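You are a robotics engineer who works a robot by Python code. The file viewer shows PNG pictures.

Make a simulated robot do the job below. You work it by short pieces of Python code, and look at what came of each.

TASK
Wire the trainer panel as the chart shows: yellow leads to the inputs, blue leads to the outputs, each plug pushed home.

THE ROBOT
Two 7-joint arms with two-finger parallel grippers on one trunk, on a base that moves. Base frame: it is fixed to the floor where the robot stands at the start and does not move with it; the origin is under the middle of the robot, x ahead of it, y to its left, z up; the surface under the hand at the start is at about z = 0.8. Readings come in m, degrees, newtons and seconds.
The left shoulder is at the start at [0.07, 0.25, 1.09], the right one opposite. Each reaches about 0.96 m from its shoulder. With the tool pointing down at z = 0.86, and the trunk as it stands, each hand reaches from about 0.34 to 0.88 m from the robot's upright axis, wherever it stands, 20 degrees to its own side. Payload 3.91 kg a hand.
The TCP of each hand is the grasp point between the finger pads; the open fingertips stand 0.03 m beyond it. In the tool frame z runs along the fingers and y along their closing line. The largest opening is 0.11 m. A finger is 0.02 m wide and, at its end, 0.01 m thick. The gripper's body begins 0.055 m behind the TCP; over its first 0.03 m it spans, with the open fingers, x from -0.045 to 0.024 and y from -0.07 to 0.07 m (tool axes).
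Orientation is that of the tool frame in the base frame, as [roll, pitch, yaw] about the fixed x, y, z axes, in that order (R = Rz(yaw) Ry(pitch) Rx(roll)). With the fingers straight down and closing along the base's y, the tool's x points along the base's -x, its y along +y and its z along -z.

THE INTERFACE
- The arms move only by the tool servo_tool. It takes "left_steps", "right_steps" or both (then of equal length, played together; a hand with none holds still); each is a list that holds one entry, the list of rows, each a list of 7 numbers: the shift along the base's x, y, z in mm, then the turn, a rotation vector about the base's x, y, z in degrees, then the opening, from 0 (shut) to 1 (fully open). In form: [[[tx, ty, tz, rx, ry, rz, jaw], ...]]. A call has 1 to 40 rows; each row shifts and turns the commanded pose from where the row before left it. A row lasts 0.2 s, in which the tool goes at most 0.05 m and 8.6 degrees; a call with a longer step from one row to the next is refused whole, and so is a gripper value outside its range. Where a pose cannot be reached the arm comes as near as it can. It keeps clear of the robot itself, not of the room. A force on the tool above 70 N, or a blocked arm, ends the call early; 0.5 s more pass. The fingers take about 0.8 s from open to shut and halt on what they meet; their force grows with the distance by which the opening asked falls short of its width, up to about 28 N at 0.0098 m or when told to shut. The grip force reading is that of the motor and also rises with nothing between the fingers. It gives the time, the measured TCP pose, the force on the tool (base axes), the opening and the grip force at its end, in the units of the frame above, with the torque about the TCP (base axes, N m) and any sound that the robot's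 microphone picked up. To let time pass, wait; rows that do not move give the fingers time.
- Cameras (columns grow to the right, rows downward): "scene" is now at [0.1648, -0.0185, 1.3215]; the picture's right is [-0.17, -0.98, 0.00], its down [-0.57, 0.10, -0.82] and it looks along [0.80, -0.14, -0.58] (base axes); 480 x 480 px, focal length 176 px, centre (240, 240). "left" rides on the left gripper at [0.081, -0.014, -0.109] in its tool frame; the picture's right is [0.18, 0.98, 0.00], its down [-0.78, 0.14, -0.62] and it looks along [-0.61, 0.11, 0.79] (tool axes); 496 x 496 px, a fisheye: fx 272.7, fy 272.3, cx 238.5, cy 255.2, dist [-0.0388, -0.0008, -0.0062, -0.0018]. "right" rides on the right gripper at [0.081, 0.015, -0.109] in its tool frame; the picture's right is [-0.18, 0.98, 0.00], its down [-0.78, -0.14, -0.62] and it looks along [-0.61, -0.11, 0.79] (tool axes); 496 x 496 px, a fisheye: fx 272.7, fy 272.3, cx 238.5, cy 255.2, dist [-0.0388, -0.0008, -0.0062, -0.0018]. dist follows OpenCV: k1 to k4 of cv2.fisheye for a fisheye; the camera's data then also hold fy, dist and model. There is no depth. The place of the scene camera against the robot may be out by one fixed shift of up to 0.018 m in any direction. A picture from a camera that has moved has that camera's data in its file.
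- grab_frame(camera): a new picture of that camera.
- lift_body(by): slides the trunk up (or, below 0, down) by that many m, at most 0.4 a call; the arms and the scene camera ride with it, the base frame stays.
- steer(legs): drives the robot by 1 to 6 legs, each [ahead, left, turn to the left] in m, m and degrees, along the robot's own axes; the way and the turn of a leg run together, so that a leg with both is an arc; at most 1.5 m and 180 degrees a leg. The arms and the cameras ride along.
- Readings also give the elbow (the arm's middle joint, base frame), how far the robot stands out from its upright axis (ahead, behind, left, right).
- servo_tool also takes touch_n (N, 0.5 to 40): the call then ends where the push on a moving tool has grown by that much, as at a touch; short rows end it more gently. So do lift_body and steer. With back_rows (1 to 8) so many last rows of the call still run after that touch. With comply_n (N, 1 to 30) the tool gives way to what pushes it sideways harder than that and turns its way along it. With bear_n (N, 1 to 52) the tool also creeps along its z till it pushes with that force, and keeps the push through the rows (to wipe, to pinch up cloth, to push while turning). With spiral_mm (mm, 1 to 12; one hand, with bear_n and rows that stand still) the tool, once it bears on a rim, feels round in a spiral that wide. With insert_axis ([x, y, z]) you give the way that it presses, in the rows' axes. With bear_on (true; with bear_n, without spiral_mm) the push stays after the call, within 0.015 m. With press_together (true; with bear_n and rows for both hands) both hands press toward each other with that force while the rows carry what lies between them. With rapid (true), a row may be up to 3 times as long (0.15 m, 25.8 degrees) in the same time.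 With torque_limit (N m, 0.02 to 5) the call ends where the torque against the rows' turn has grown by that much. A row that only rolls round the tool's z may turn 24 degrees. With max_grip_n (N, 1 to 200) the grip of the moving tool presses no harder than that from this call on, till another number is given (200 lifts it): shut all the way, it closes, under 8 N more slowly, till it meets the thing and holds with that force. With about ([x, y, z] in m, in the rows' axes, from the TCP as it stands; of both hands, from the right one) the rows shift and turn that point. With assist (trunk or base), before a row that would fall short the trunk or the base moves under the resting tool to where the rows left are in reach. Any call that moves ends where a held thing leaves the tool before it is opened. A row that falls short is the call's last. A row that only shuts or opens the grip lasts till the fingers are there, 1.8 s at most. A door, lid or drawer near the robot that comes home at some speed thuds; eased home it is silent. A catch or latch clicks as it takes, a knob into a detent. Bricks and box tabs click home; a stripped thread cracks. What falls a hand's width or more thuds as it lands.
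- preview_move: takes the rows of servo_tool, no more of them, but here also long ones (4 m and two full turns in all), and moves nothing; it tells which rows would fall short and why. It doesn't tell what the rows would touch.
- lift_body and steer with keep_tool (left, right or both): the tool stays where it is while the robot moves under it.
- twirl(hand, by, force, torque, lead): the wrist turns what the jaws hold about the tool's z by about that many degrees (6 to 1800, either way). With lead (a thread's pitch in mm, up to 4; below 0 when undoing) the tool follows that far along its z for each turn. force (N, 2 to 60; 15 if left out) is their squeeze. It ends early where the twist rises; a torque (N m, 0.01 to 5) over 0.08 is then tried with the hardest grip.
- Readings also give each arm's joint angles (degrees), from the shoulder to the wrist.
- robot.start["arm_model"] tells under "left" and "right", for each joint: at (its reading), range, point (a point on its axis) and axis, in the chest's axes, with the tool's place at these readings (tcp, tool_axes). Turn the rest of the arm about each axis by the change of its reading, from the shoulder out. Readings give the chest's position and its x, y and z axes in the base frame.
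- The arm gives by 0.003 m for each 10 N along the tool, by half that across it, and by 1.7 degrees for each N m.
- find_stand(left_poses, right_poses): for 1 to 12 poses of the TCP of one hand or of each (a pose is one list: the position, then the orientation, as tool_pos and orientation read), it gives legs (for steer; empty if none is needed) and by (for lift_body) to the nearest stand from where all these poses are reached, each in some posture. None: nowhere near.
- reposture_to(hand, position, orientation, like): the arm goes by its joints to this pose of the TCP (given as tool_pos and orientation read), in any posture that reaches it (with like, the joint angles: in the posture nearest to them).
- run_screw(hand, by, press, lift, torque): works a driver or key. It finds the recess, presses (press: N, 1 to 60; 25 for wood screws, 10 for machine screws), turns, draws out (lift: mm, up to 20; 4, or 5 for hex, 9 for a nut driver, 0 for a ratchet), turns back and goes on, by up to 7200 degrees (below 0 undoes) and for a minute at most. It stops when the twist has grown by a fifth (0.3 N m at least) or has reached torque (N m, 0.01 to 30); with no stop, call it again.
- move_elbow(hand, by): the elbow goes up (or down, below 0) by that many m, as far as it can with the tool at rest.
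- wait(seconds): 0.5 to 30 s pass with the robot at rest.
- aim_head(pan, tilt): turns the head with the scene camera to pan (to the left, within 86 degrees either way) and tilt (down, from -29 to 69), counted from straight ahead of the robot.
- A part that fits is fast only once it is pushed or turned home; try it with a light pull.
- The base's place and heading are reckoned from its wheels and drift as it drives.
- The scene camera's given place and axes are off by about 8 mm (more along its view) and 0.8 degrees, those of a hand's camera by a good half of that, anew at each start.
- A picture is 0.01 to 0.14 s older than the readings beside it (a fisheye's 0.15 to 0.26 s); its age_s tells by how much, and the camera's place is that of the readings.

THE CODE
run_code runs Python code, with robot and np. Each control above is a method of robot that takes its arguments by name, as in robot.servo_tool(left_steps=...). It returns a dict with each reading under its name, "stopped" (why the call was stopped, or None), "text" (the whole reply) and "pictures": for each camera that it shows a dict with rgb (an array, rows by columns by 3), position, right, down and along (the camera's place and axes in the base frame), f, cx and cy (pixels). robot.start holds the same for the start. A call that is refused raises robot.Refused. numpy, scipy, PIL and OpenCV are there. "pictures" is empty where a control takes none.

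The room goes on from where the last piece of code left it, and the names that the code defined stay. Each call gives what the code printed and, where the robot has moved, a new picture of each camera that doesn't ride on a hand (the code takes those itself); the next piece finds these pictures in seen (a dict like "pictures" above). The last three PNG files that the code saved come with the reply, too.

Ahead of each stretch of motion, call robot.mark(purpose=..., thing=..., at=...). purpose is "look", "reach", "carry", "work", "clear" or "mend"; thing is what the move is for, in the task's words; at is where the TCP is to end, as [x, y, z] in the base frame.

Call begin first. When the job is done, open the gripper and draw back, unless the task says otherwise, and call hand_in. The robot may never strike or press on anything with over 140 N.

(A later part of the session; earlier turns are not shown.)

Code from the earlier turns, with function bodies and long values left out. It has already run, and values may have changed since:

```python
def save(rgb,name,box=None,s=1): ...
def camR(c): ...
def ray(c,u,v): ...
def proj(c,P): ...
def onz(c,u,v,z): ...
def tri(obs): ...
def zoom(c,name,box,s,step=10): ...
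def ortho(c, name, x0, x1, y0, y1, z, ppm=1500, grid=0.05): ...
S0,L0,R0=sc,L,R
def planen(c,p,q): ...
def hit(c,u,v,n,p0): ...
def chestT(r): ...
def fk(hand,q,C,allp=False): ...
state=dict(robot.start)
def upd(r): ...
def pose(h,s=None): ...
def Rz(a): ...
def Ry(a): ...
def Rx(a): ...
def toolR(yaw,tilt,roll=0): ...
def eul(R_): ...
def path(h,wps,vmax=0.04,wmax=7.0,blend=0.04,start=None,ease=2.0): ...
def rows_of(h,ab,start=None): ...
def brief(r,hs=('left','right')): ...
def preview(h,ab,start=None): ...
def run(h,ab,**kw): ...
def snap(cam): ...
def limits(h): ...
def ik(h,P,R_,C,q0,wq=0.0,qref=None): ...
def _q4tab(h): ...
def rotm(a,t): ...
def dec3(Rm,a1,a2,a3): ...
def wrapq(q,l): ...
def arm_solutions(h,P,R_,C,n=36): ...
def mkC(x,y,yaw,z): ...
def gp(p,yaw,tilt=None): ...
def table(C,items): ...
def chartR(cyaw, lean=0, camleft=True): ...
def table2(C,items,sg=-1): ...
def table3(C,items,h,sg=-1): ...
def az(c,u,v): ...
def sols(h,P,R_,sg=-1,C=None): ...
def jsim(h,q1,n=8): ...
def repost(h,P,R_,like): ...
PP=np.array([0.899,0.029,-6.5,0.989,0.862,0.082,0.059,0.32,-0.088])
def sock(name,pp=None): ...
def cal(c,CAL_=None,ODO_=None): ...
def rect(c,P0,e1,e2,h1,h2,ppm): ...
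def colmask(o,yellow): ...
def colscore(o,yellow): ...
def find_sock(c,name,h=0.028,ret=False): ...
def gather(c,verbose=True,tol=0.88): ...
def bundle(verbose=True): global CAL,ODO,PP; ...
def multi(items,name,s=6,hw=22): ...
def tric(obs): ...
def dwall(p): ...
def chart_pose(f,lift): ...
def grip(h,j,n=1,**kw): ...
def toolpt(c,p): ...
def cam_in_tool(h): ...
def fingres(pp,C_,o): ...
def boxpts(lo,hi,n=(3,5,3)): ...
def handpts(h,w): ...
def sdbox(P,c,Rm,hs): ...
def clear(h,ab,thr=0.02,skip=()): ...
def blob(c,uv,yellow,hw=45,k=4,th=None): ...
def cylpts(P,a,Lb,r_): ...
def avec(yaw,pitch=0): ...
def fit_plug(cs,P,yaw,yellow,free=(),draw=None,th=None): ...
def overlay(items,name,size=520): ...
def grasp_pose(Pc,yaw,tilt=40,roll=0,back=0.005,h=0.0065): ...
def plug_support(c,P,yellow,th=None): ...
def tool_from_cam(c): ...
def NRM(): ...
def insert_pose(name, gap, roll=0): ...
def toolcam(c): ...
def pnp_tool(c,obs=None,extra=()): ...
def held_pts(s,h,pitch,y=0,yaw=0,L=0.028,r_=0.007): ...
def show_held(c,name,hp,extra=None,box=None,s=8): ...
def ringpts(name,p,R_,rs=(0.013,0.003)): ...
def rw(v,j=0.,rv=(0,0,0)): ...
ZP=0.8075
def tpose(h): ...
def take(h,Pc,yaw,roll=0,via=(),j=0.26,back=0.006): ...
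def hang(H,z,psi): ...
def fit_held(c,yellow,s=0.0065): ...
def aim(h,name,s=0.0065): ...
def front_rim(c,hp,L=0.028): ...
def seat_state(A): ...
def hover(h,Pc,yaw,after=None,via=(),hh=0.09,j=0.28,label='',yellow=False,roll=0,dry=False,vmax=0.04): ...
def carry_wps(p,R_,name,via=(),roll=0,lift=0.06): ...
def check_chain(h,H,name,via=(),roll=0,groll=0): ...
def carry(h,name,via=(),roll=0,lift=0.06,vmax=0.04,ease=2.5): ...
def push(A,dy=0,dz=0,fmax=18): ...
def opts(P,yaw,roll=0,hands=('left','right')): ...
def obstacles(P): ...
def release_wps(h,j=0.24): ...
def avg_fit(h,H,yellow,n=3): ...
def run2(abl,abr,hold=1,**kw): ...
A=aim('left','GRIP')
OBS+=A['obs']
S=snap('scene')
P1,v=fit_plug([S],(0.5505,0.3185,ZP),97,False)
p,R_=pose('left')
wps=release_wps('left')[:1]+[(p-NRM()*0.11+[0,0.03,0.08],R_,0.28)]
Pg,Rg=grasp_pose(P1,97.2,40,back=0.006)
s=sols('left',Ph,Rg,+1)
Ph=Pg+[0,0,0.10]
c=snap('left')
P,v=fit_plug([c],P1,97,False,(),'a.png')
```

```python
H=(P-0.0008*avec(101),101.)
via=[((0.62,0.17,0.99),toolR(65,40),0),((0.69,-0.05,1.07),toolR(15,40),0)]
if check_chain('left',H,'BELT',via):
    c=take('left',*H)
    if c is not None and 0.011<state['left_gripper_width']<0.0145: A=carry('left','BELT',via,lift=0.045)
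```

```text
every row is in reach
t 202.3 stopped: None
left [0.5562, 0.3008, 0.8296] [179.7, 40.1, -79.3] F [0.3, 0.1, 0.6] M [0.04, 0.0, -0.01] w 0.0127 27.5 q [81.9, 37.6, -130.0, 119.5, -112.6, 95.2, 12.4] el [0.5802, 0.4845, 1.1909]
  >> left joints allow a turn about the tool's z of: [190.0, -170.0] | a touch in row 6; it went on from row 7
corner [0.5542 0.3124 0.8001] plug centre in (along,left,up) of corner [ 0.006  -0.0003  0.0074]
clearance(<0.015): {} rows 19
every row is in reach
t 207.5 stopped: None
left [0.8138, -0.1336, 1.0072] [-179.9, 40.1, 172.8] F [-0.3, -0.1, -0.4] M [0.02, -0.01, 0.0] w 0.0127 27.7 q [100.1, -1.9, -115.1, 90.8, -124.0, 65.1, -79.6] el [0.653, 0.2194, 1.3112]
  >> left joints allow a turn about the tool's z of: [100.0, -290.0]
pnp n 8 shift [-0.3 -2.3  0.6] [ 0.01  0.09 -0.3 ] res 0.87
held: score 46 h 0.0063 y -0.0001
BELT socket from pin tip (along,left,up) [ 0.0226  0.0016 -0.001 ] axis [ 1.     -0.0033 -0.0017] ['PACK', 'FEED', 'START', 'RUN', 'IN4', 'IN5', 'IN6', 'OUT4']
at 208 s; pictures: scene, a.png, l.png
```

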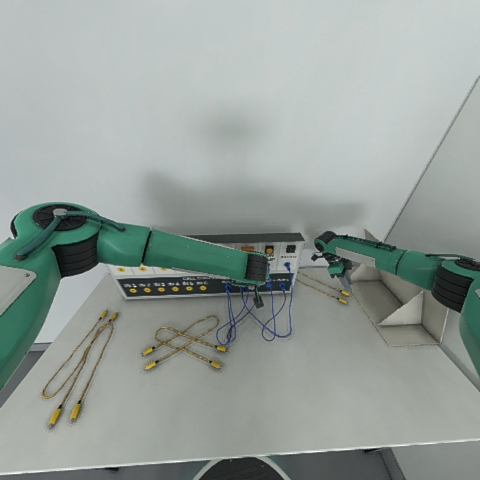

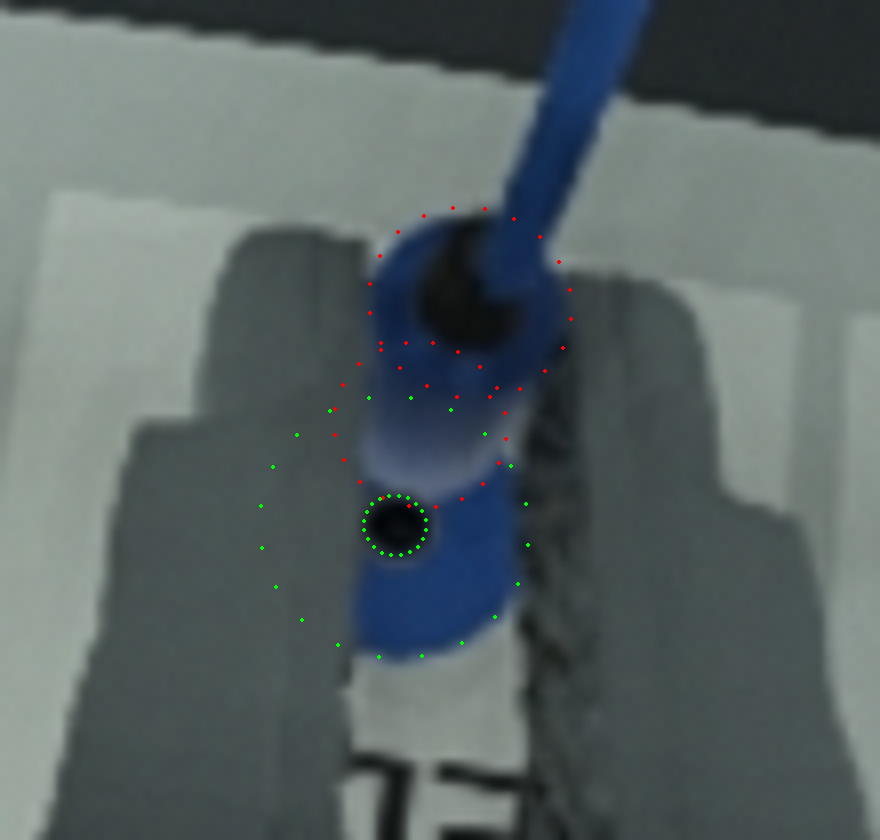

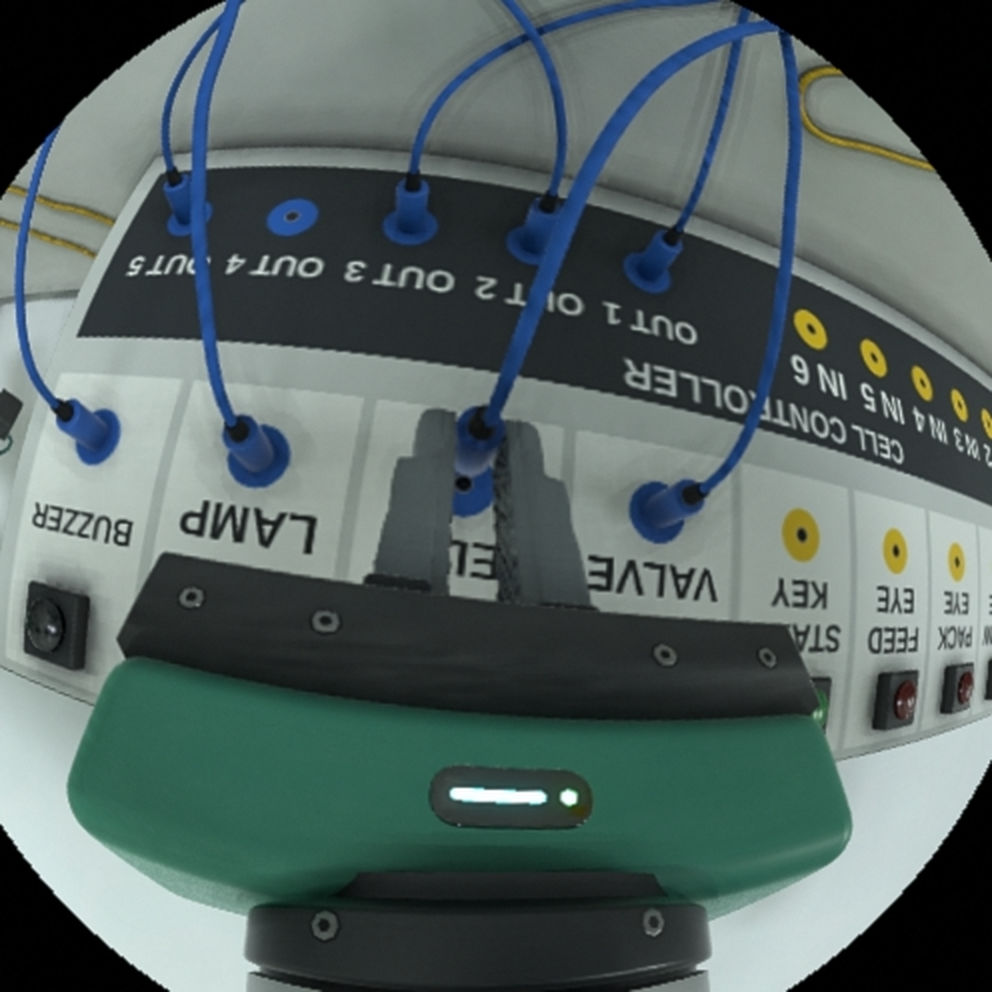

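```python
ok=push(A,dz=0.0004);OBS+=A['obs']
S=snap('scene');ortho(cal(S),'l.png',0.4,1.0,-0.45,0.6,ZP,1450)
```

```text
t 212.0 stopped: None
left [0.8467, -0.1371, 1.0079] [179.9, 39.9, 172.6] F [3.0, -1.7, 0.1] M [-0.06, -0.09, -0.05] w 0.0127 28.4 q [99.1, -2.7, -115.0, 84.6, -122.3, 62.4, -84.5] el [0.6598, 0.2148, 1.304]
  >> left joints allow a turn about the tool's z of: [100.0, -290.0] | a touch in row 17; it went on from row 20 | heard: snap
pnp n 5 shift [-1.1 -1.7  0.1] [ 0.09  0.11 -0.26] res 0.42
  socket from plug centre [ 0.0166  0.0001 -0.0011] F (pull+,left,up) [ 3.2 -1.3  0.1]
SEATED
at 212 s; pictures: scene, a.png, l.png
```

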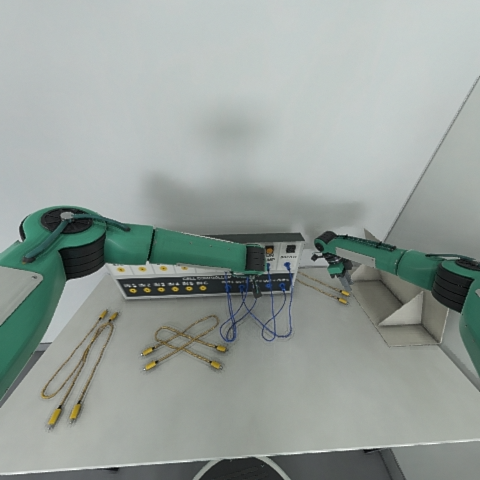

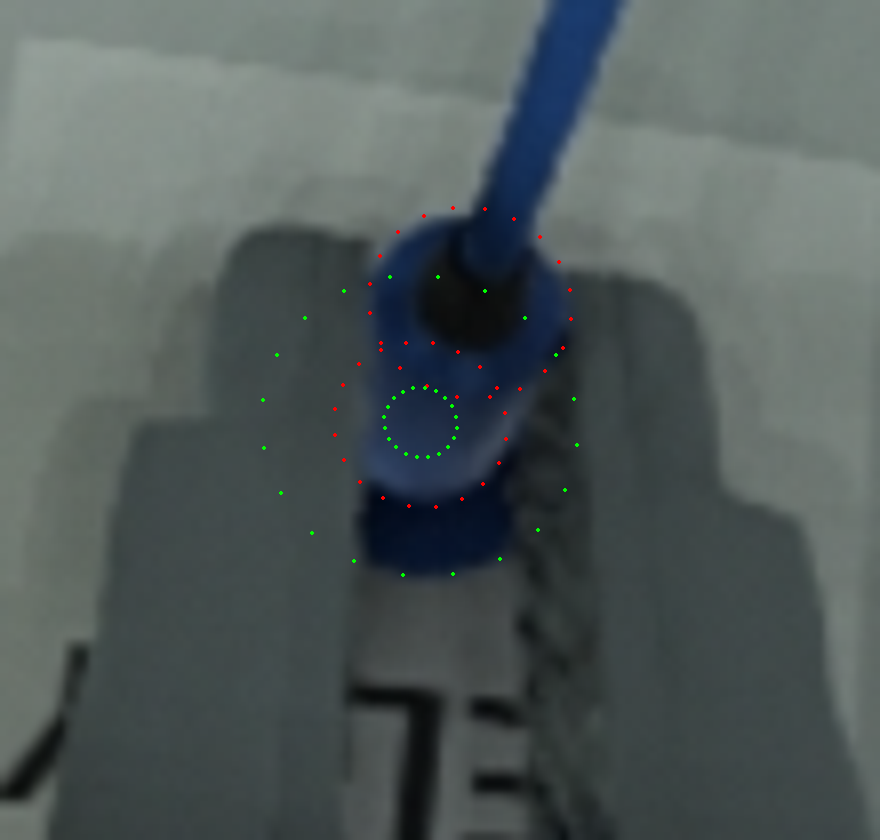

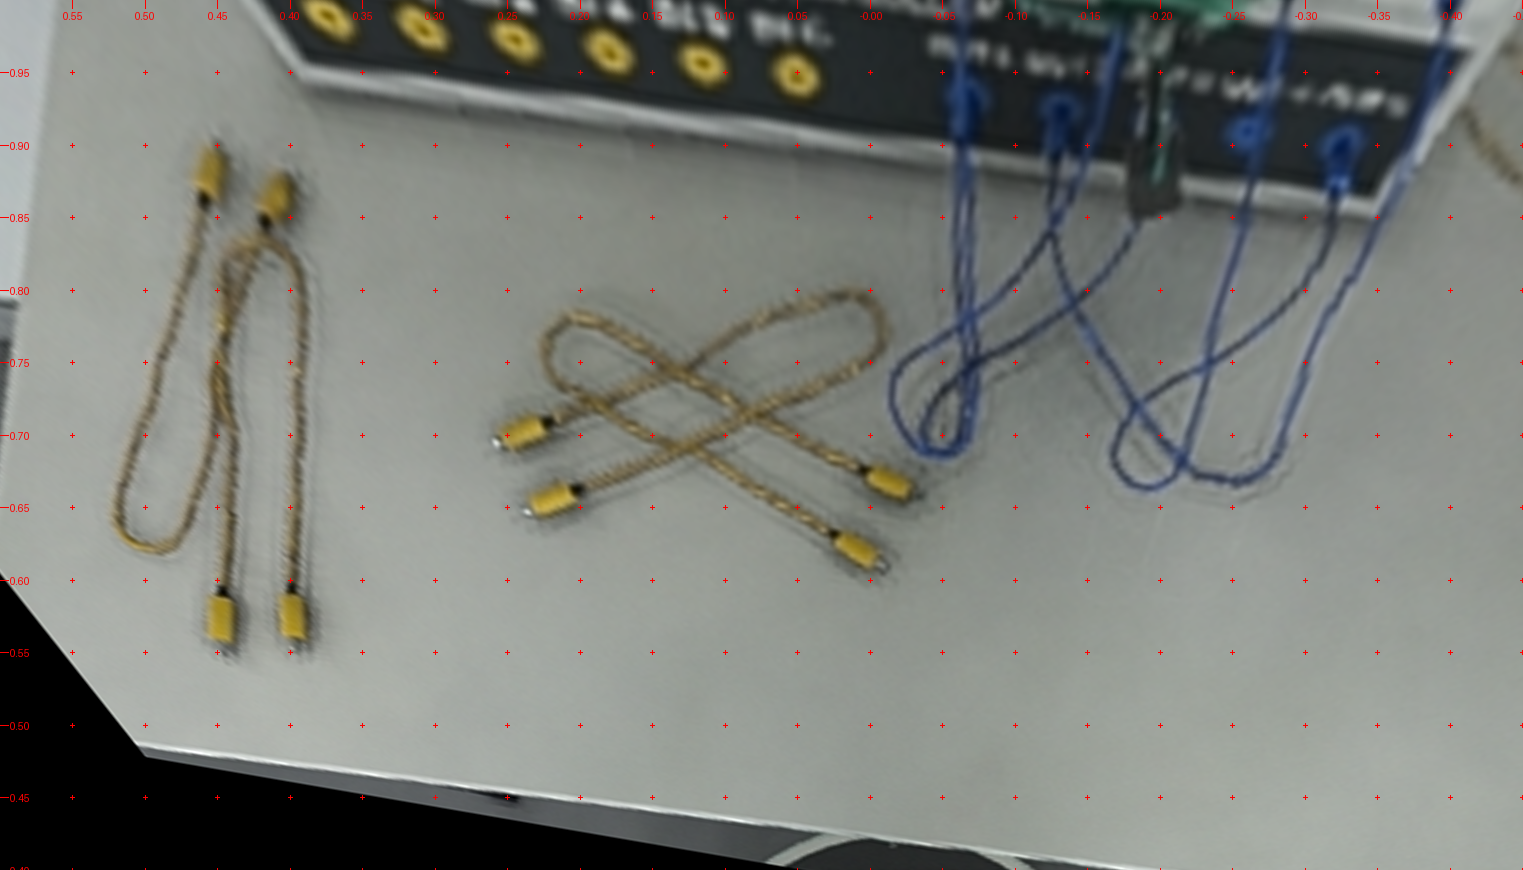

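```python
Py,v=fit_plug([S],(0.655,0.22,ZP),110,True);print(Py,v['yaw'])
H=hover('left',Py,110,after='BELT',via=[((0.68,0.02,1.08),toolR(40,40),0.28)],label='crossed yellow lead, first plug (for IN 3)',yellow=True)
```

```text
[0.6556 0.2191 0.8075] 108.11666864180798
clearance(<0.02): {} rows 20
every row is in reach
t 212.6 stopped: None
left [0.8449, -0.1365, 1.0076] [179.9, 39.9, 172.6] F [-0.2, -0.5, 0.7] M [0.04, -0.03, 0.03] w 0.0267 0.2 q [99.1, -2.6, -115.0, 84.8, -122.3, 62.5, -84.4] el [0.6598, 0.2148, 1.304]
  >> left joints allow a turn about the tool's z of: [100.0, -290.0]
t 217.5 stopped: None
left [0.6615, 0.2016, 0.9208] [179.9, 40.2, -70.1] F [0.2, 0.7, -0.3] M [0.02, 0.01, 0.02] w 0.0307 0.1 q [95.2, 22.6, -125.2, 104.9, -86.6, 96.3, 9.9] el [0.6339, 0.3905, 1.2693]
  >> left joints allow a turn about the tool's z of: [180.0, -160.0]
plug [0.6579 0.2236 0.8075] 112.5 rms 0.96
at 218 s; pictures: scene, l.png, a.png
```

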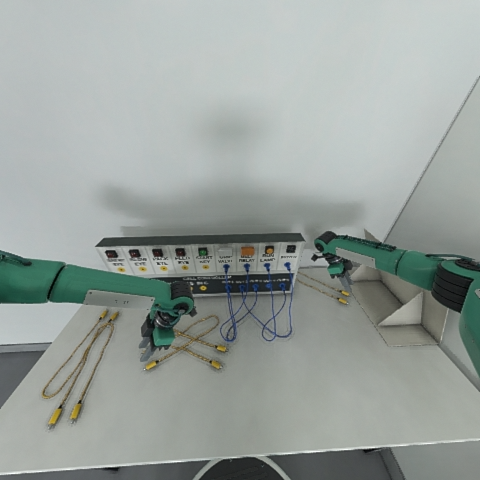

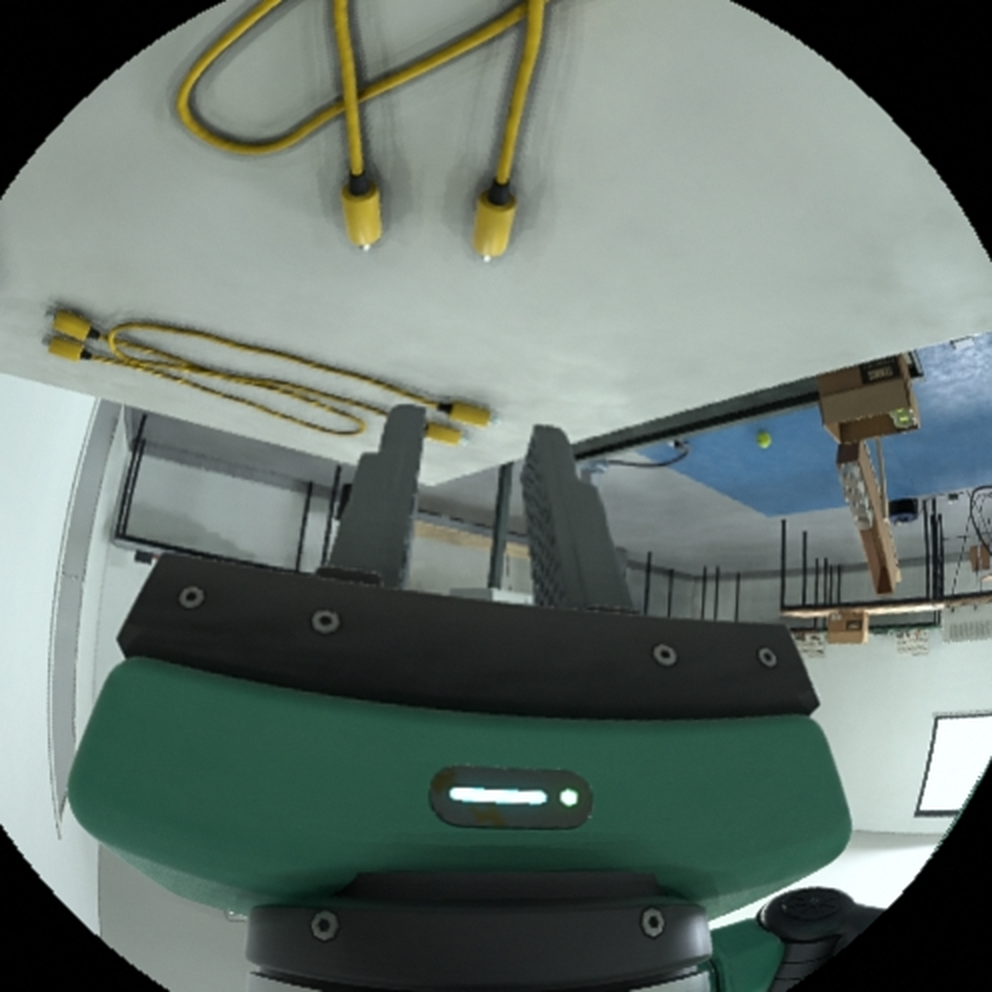

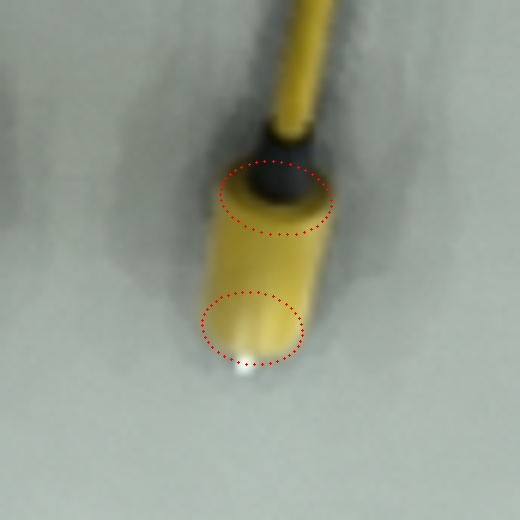

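```python
H=(H[0]-0.0008*avec(112),112.)
Pg,Rg=grasp_pose(*H,40,back=0.006)
lift_w=[(Pg+[0,0,0.06],Rg,0),((0.72,0.14,1.08),toolR(60,40),0),hang((0.75,0.05),1.40,10)]
Pi,Ri=insert_pose('IN3',0.035)
lay_w=[hang((0.56,0.15),1.39,0),hang((0.55,0.16),1.32,0),hang((0.62,0.29),1.19,0),hang((0.70,0.30),1.07,-5),(Pi-NRM()*0.05+[0,0.02,0.07],Ri,0),(Pi-NRM()*0.02,Ri,0),(Pi,Ri,0)]
ab=path('left',[(Pg,Rg,0)]+lift_w+lay_w,vmax=0.048,wmax=8.4,ease=0.3)
pv=preview('left',ab[::2]+[ab[-1]]);clear('left',ab[5:],0.02)
if 'every row is in reach' in pv['text']:
    c=take('left',*H)
    if c is not None and 0.011<state['left_gripper_width']<0.0145:
        robot.mark(purpose='carry',thing='yellow lead, drawn out of the other, to IN 3',at=[float(x) for x in Pi])
        run2(path('left',lift_w,vmax=0.034,ease=3),None,hold=0)
        S=snap('scene');save(S['rgb'],'l.png',(0,100,330,450),3)
```

```text
every row is in reach
clearance(<0.02): {} rows 30
t 221.7 stopped: None
left [0.6649, 0.2058, 0.8301] [179.7, 39.9, -68.2] F [-0.3, -0.3, -0.5] M [0.01, -0.01, 0.0] w 0.0123 27.7 q [85.9, 20.3, -127.7, 96.1, -92.0, 90.7, 9.7] el [0.6395, 0.3744, 1.2094]
  >> left joints allow a turn about the tool's z of: [180.0, -160.0] | a touch in row 5; it went on from row 7
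corner [0.6608 0.2166 0.8009] plug centre in (along,left,up) of corner [0.0067 0.0001 0.0066]
t 226.8 stopped: None
left [0.8055, 0.059, 1.3995] [179.9, 40.0, -169.7] F [-0.5, -0.6, -0.2] M [0.03, -0.02, -0.01] w 0.0122 27.9 q [130.7, 22.0, -96.9, 94.1, -91.6, 89.5, -100.0] el [0.5511, 0.3835, 1.4953]
  >> left joints allow a turn about the tool's z of: [70.0, -270.0]
at 228 s; pictures: scene, a.png, l.png
```

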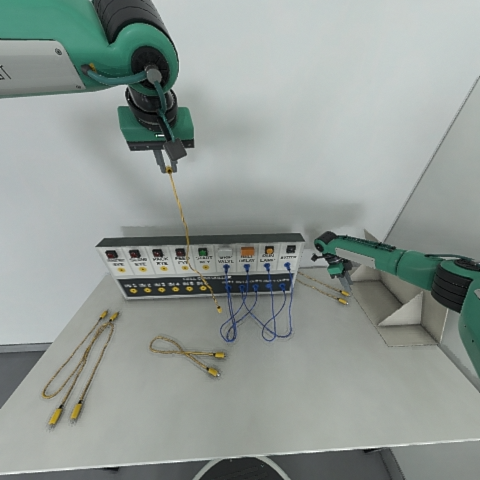

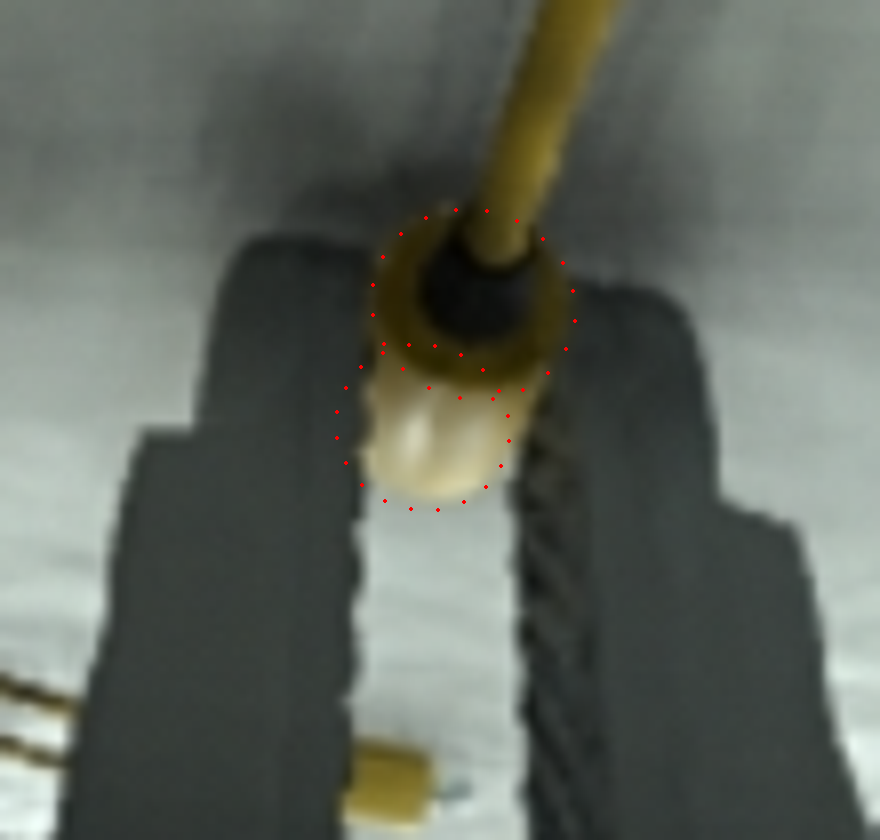

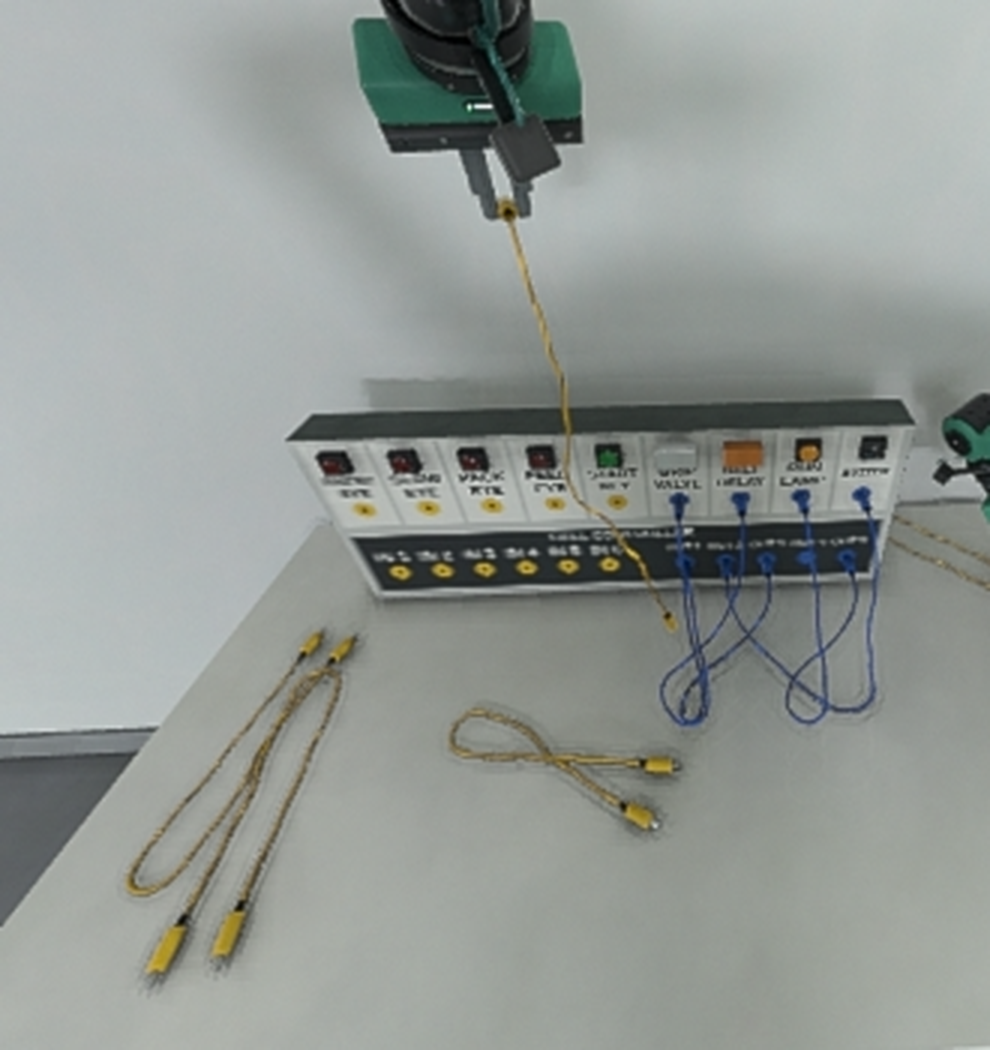

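```python
S=snap('scene');save(S['rgb'],'r.png',(0,100,330,450),3)
ab=path('left',lay_w,vmax=0.034,ease=5)
clear('left',ab,0.02);pv=preview('left',ab[:40])
if 'every row is in reach' in pv['text']:
    run2(ab,None);A=aim('left','IN3')
```

```text
clearance(<0.02): {} rows 31
every row is in reach
t 238.2 stopped: None
left [0.8619, 0.2329, 0.8804] [-179.5, 40.0, 172.8] F [0.7, -0.4, 1.7] M [0.0, 0.0, 0.0] w 0.0122 27.8 q [84.7, 44.6, -116.0, 100.9, -146.7, 44.5, -98.6] el [0.5556, 0.5171, 1.2052]
  >> left joints allow a turn about the tool's z of: [100.0, -340.0]
pnp n 5 shift [-2.3 -1.   0. ] [ 0.13 -0.01 -0.23] res 0.18
held: score 99 h 0.0051 y -0.0001
IN3 socket from pin tip (along,left,up) [0.0252 0.     0.0017] axis [ 1.     -0.0032 -0.0021] ['IN1', 'IN2', 'IN4', 'IN5', 'IN6']
at 238 s; pictures: scene, r.png, a.png, l.png
```

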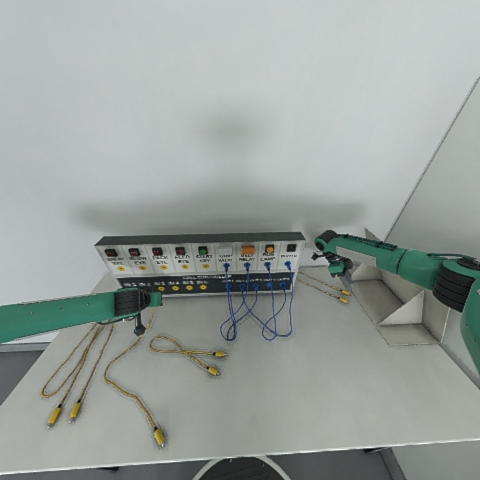

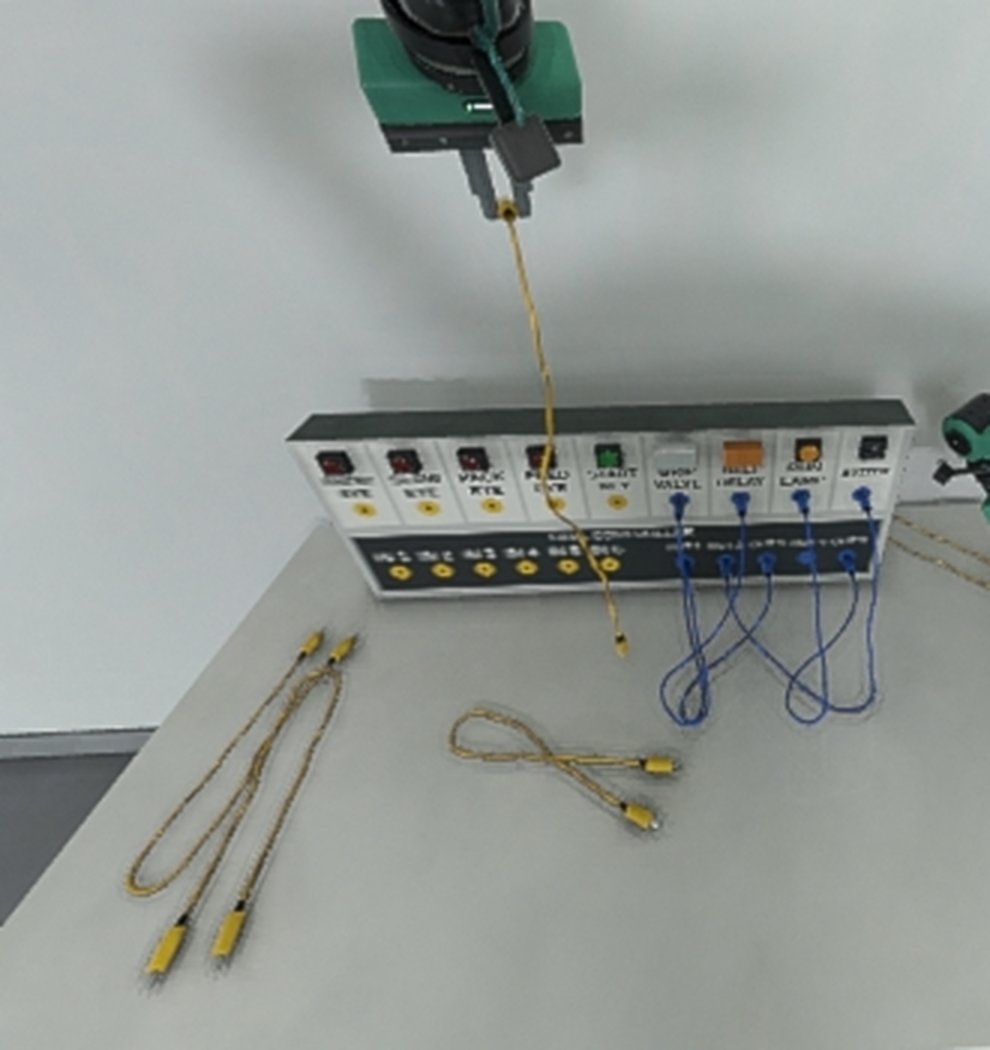

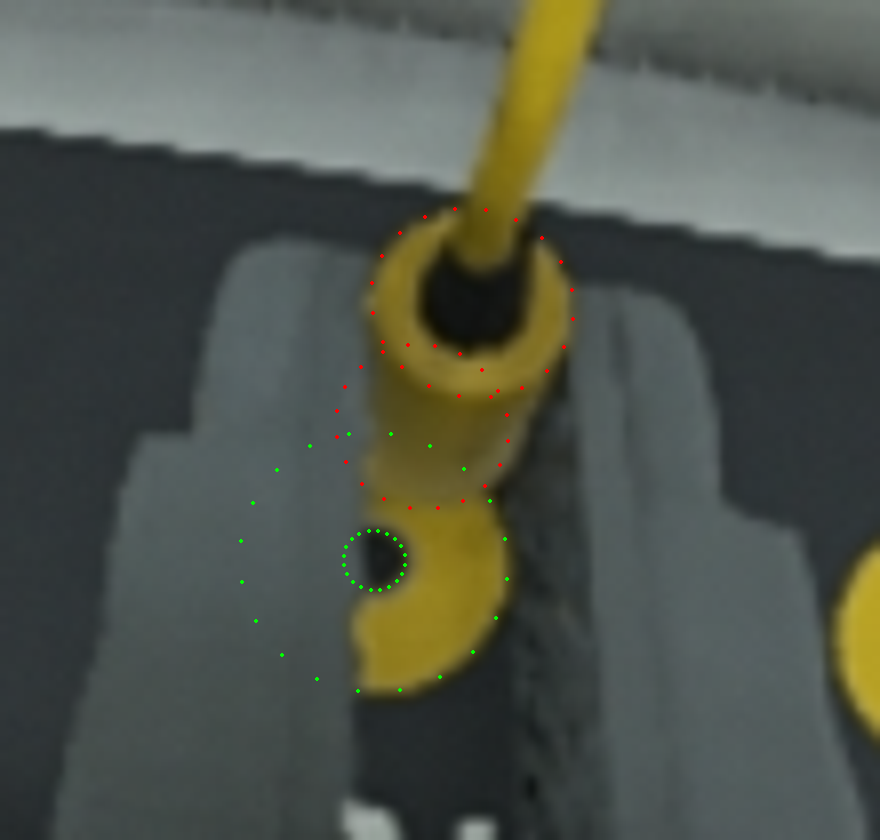

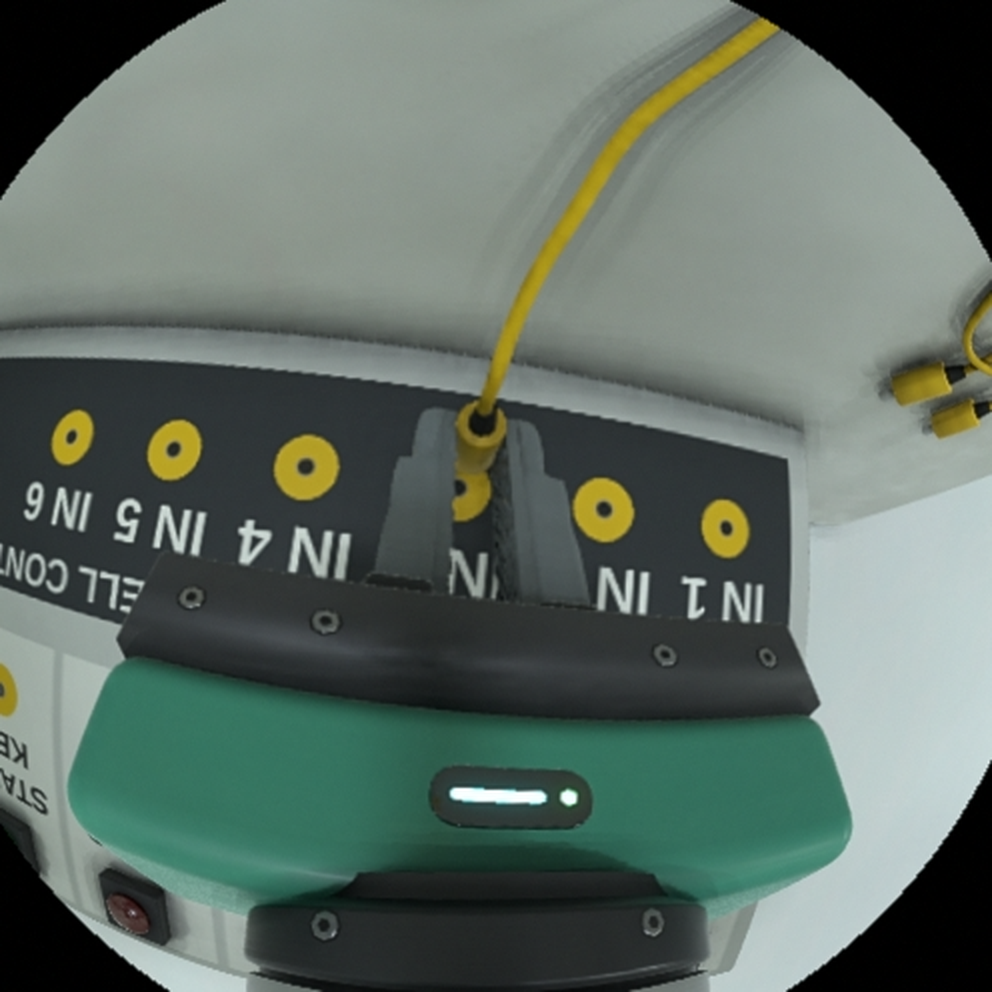

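```python
ok=push(A,dz=0.0002);OBS+=A['obs']
S=snap('scene');ortho(cal(S),'l.png',0.4,1.0,-0.45,0.6,ZP,1450)
```

```text
t 242.8 stopped: None
left [0.8954, 0.2275, 0.882] [-179.8, 40.2, 172.7] F [1.9, 0.2, -1.8] M [0.01, 0.01, 0.0] w 0.0122 27.6 q [85.0, 41.4, -115.5, 94.7, -143.0, 42.1, -101.7] el [0.5695, 0.5014, 1.208]
  >> left joints allow a turn about the tool's z of: [100.0, -340.0] | a touch in row 17; it went on from row 21 | heard: snap
pnp n 5 shift [ 0.  -2.4 -0.2] [ 0.13 -0.01 -0.25] res 0.13
  socket from plug centre [0.0145 0.0008 0.0002] F (pull+,left,up) [ 1.9  0.4 -1.8]
SEATED
at 243 s; pictures: scene, a.png, l.png
```

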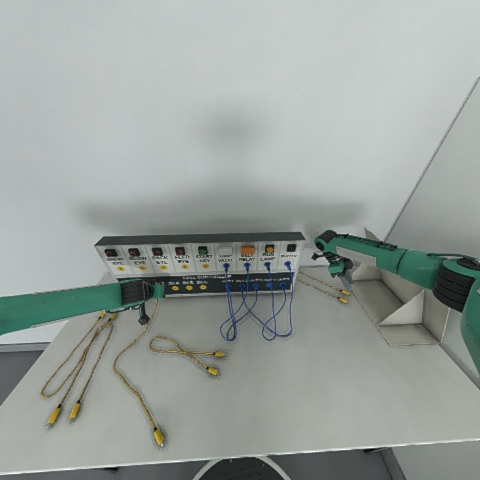

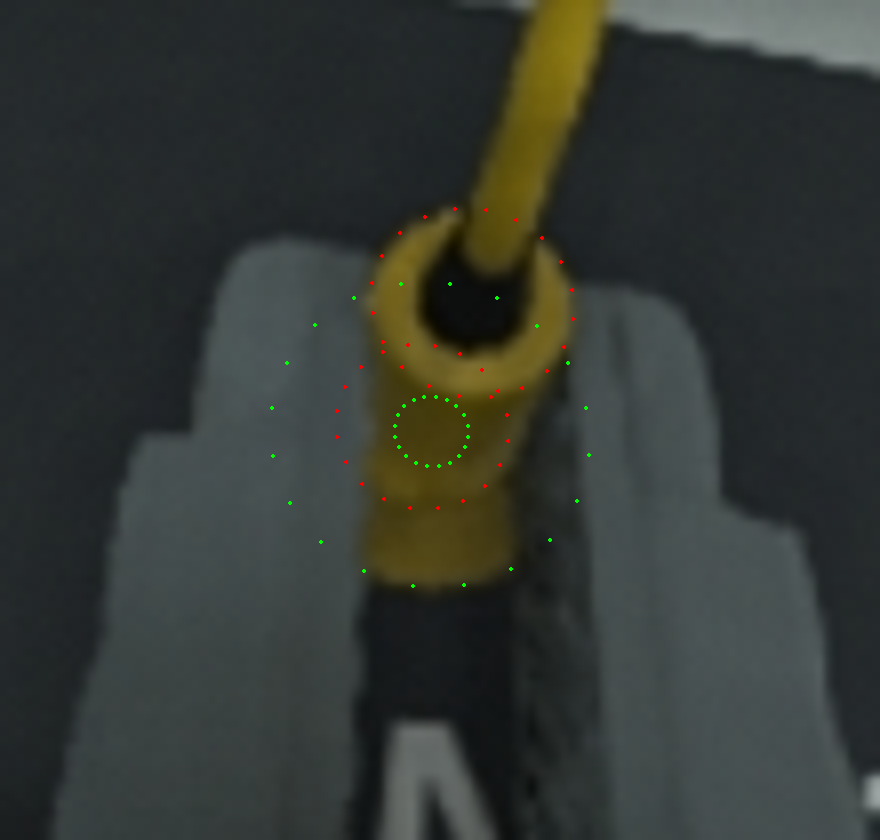

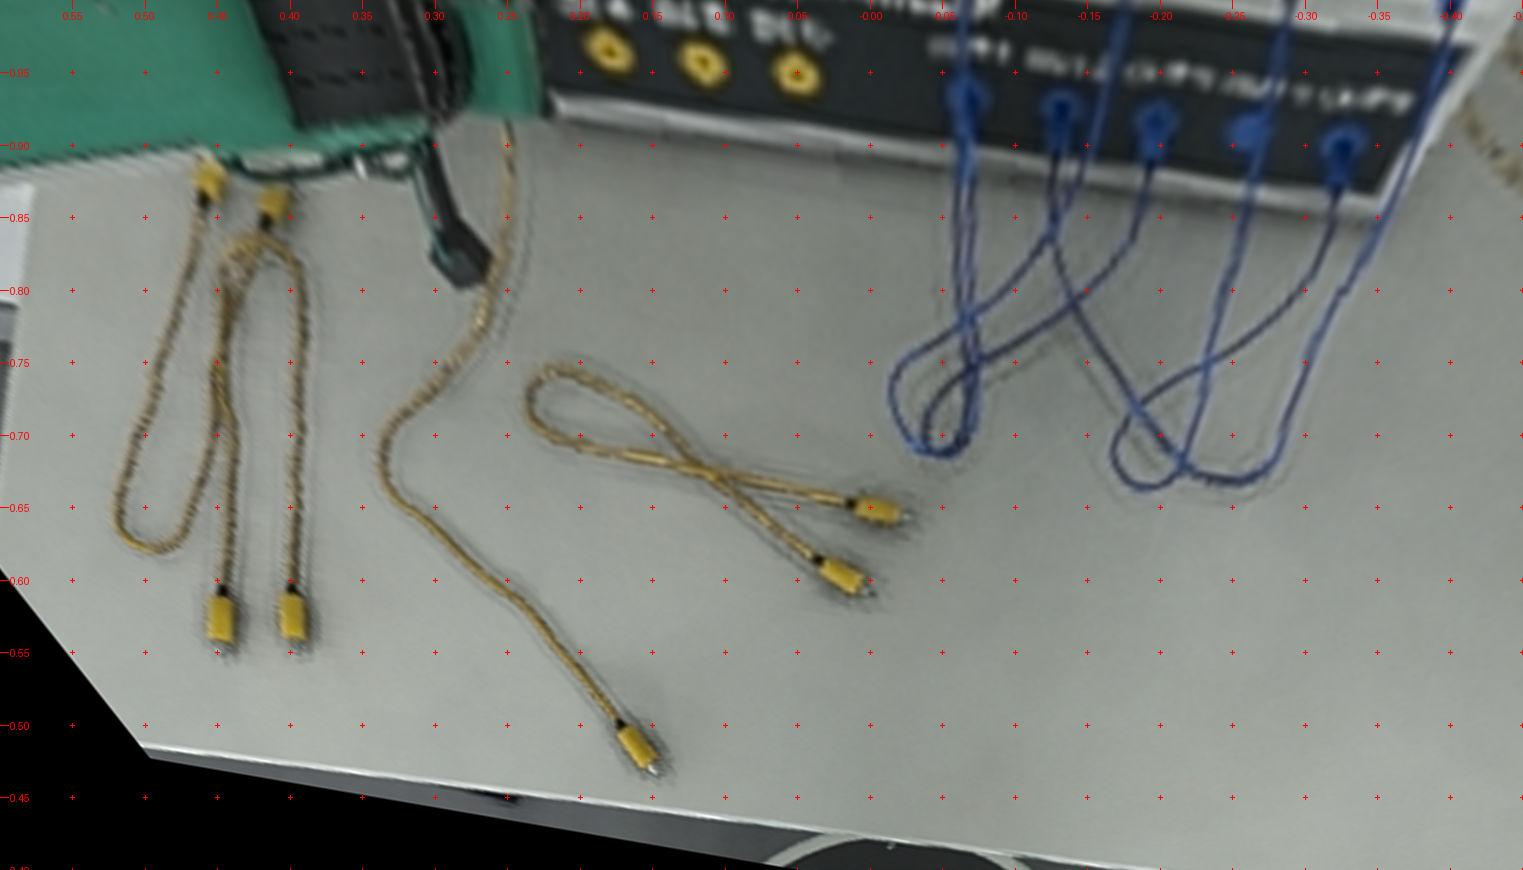

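```python
Py,v=fit_plug([S,L0],(0.575,0.398,ZP),180,True);print(Py,v['yaw'])
H=hover('left',Py,180,after='IN3',via=[((0.72,0.31,1.0),toolR(55,40),0.28),((0.63,0.38,0.98),toolR(125,40),0.28)],label='yellow lead at the left, first plug (for IN 2)',yellow=True)
```

```text
[0.577  0.4032 0.8075] 188.8270136228249
clearance(<0.02): {} rows 30
every row is in reach
t 243.6 stopped: None
left [0.8947, 0.2268, 0.8843] [-179.7, 40.1, 172.8] F [0.1, -0.7, -0.5] M [0.02, -0.01, -0.02] w 0.0261 0.0 q [85.0, 41.3, -115.5, 94.8, -143.0, 42.3, -101.7] el [0.5695, 0.5014, 1.208]
  >> left joints allow a turn about the tool's z of: [100.0, -340.0]
t 251.0 stopped: None
left [0.5949, 0.4026, 0.9199] [-180.0, 40.2, -0.3] F [0.4, 0.8, -0.1] M [0.01, -0.02, 0.02] w 0.0301 0.0 q [88.3, 64.2, -115.7, 103.2, -72.7, 95.6, 35.9] el [0.4489, 0.6017, 1.2311]
  >> left joints allow a turn about the tool's z of: [210.0, -140.0]
plug [0.5773 0.4017 0.8075] 182.5 rms 0.79
at 251 s; pictures: scene, l.png, a.png
```

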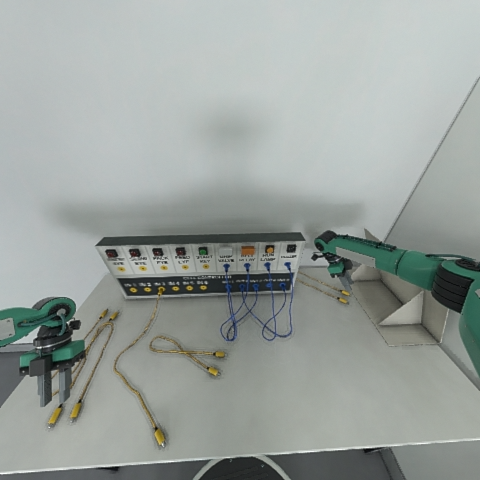

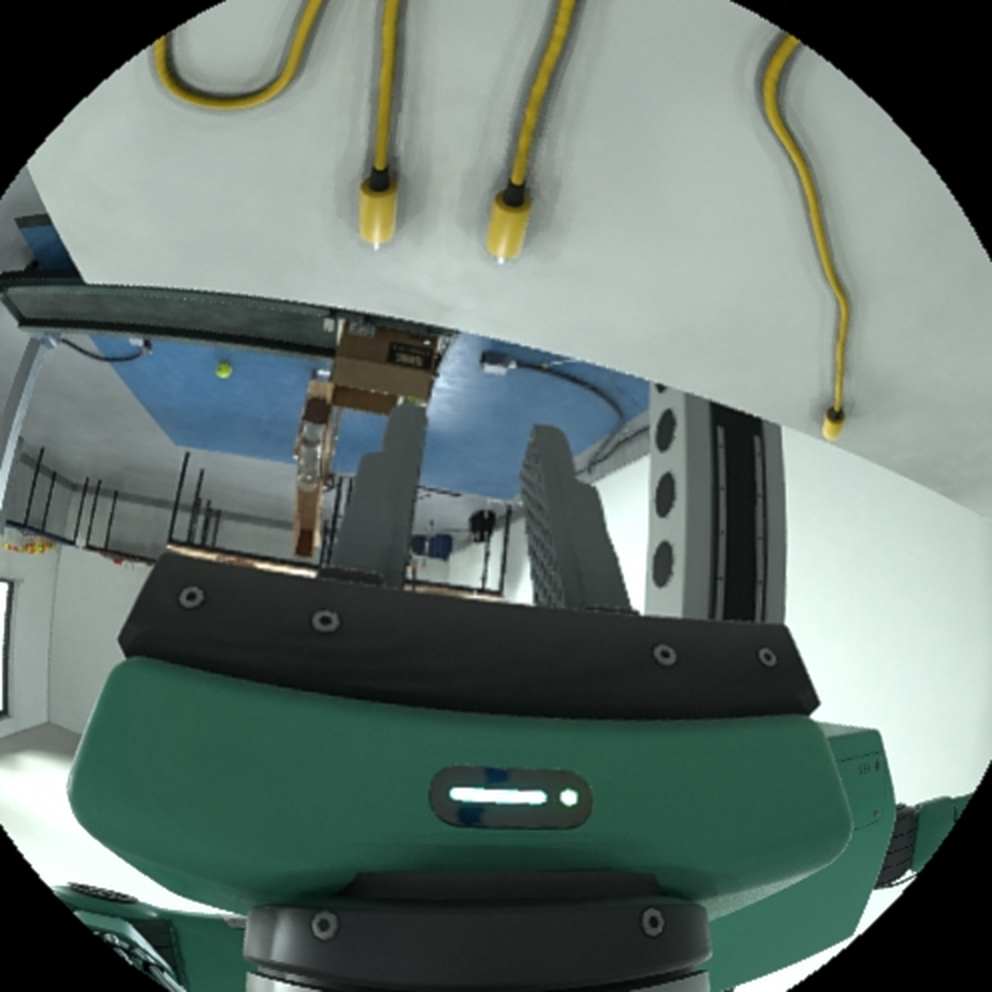

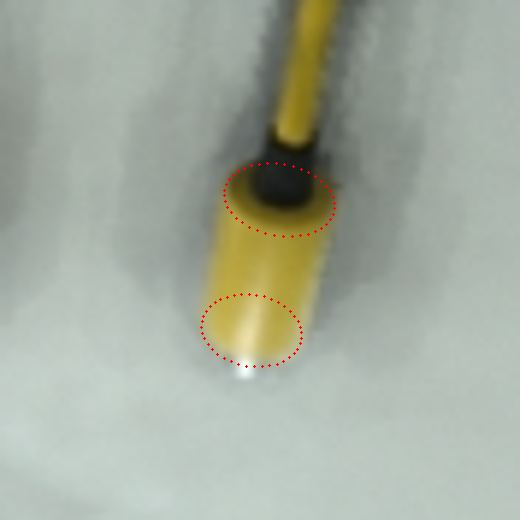

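```python
H=(H[0]-0.0008*avec(182),182.3)
via=[((0.59,0.34,1.02),toolR(122,40),0),((0.67,0.29,1.06),toolR(55,40),0)]
if check_chain('left',H,'IN2',via):
    c=take('left',*H)
    if c is not None and 0.011<state['left_gripper_width']<0.0145: A=carry('left','IN2',via)
```

```text
every row is in reach
t 255.0 stopped: None
left [0.5961, 0.4038, 0.8304] [179.9, 40.3, 2.2] F [-0.2, -0.3, 0.1] M [-0.02, -0.01, 0.03] w 0.0128 28.3 q [78.5, 59.4, -116.4, 94.8, -74.9, 86.8, 33.3] el [0.4747, 0.5869, 1.1938]
  >> left joints allow a turn about the tool's z of: [200.0, -140.0] | a touch in row 6; it went on from row 7
corner [0.5845 0.4026 0.8011] plug centre in (along,left,up) of corner [0.0064 0.0006 0.0064]
clearance(<0.015): {} rows 31
every row is in reach
t 261.9 stopped: None
left [0.8685, 0.2899, 0.8826] [-180.0, 39.7, 172.8] F [0.9, 0.3, -0.4] M [0.03, 0.02, 0.02] w 0.0128 28.0 q [89.5, 48.5, -122.6, 99.0, -144.5, 37.3, -100.8] el [0.5352, 0.5425, 1.233]
  >> left joints allow a turn about the tool's z of: [90.0, -350.0]
pnp n 4 shift [-4.9 -1.  -0.1] [-0.   -0.01 -0.28] res 0.61
held: score 96 h 0.0062 y -0.0003
IN2 socket from pin tip (along,left,up) [ 0.028   0.0031 -0.0008] axis [ 1.     -0.0028 -0.0061] ['FEED', 'IN1', 'IN4', 'IN5']
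at 262 s; pictures: scene, a.png, l.png
```

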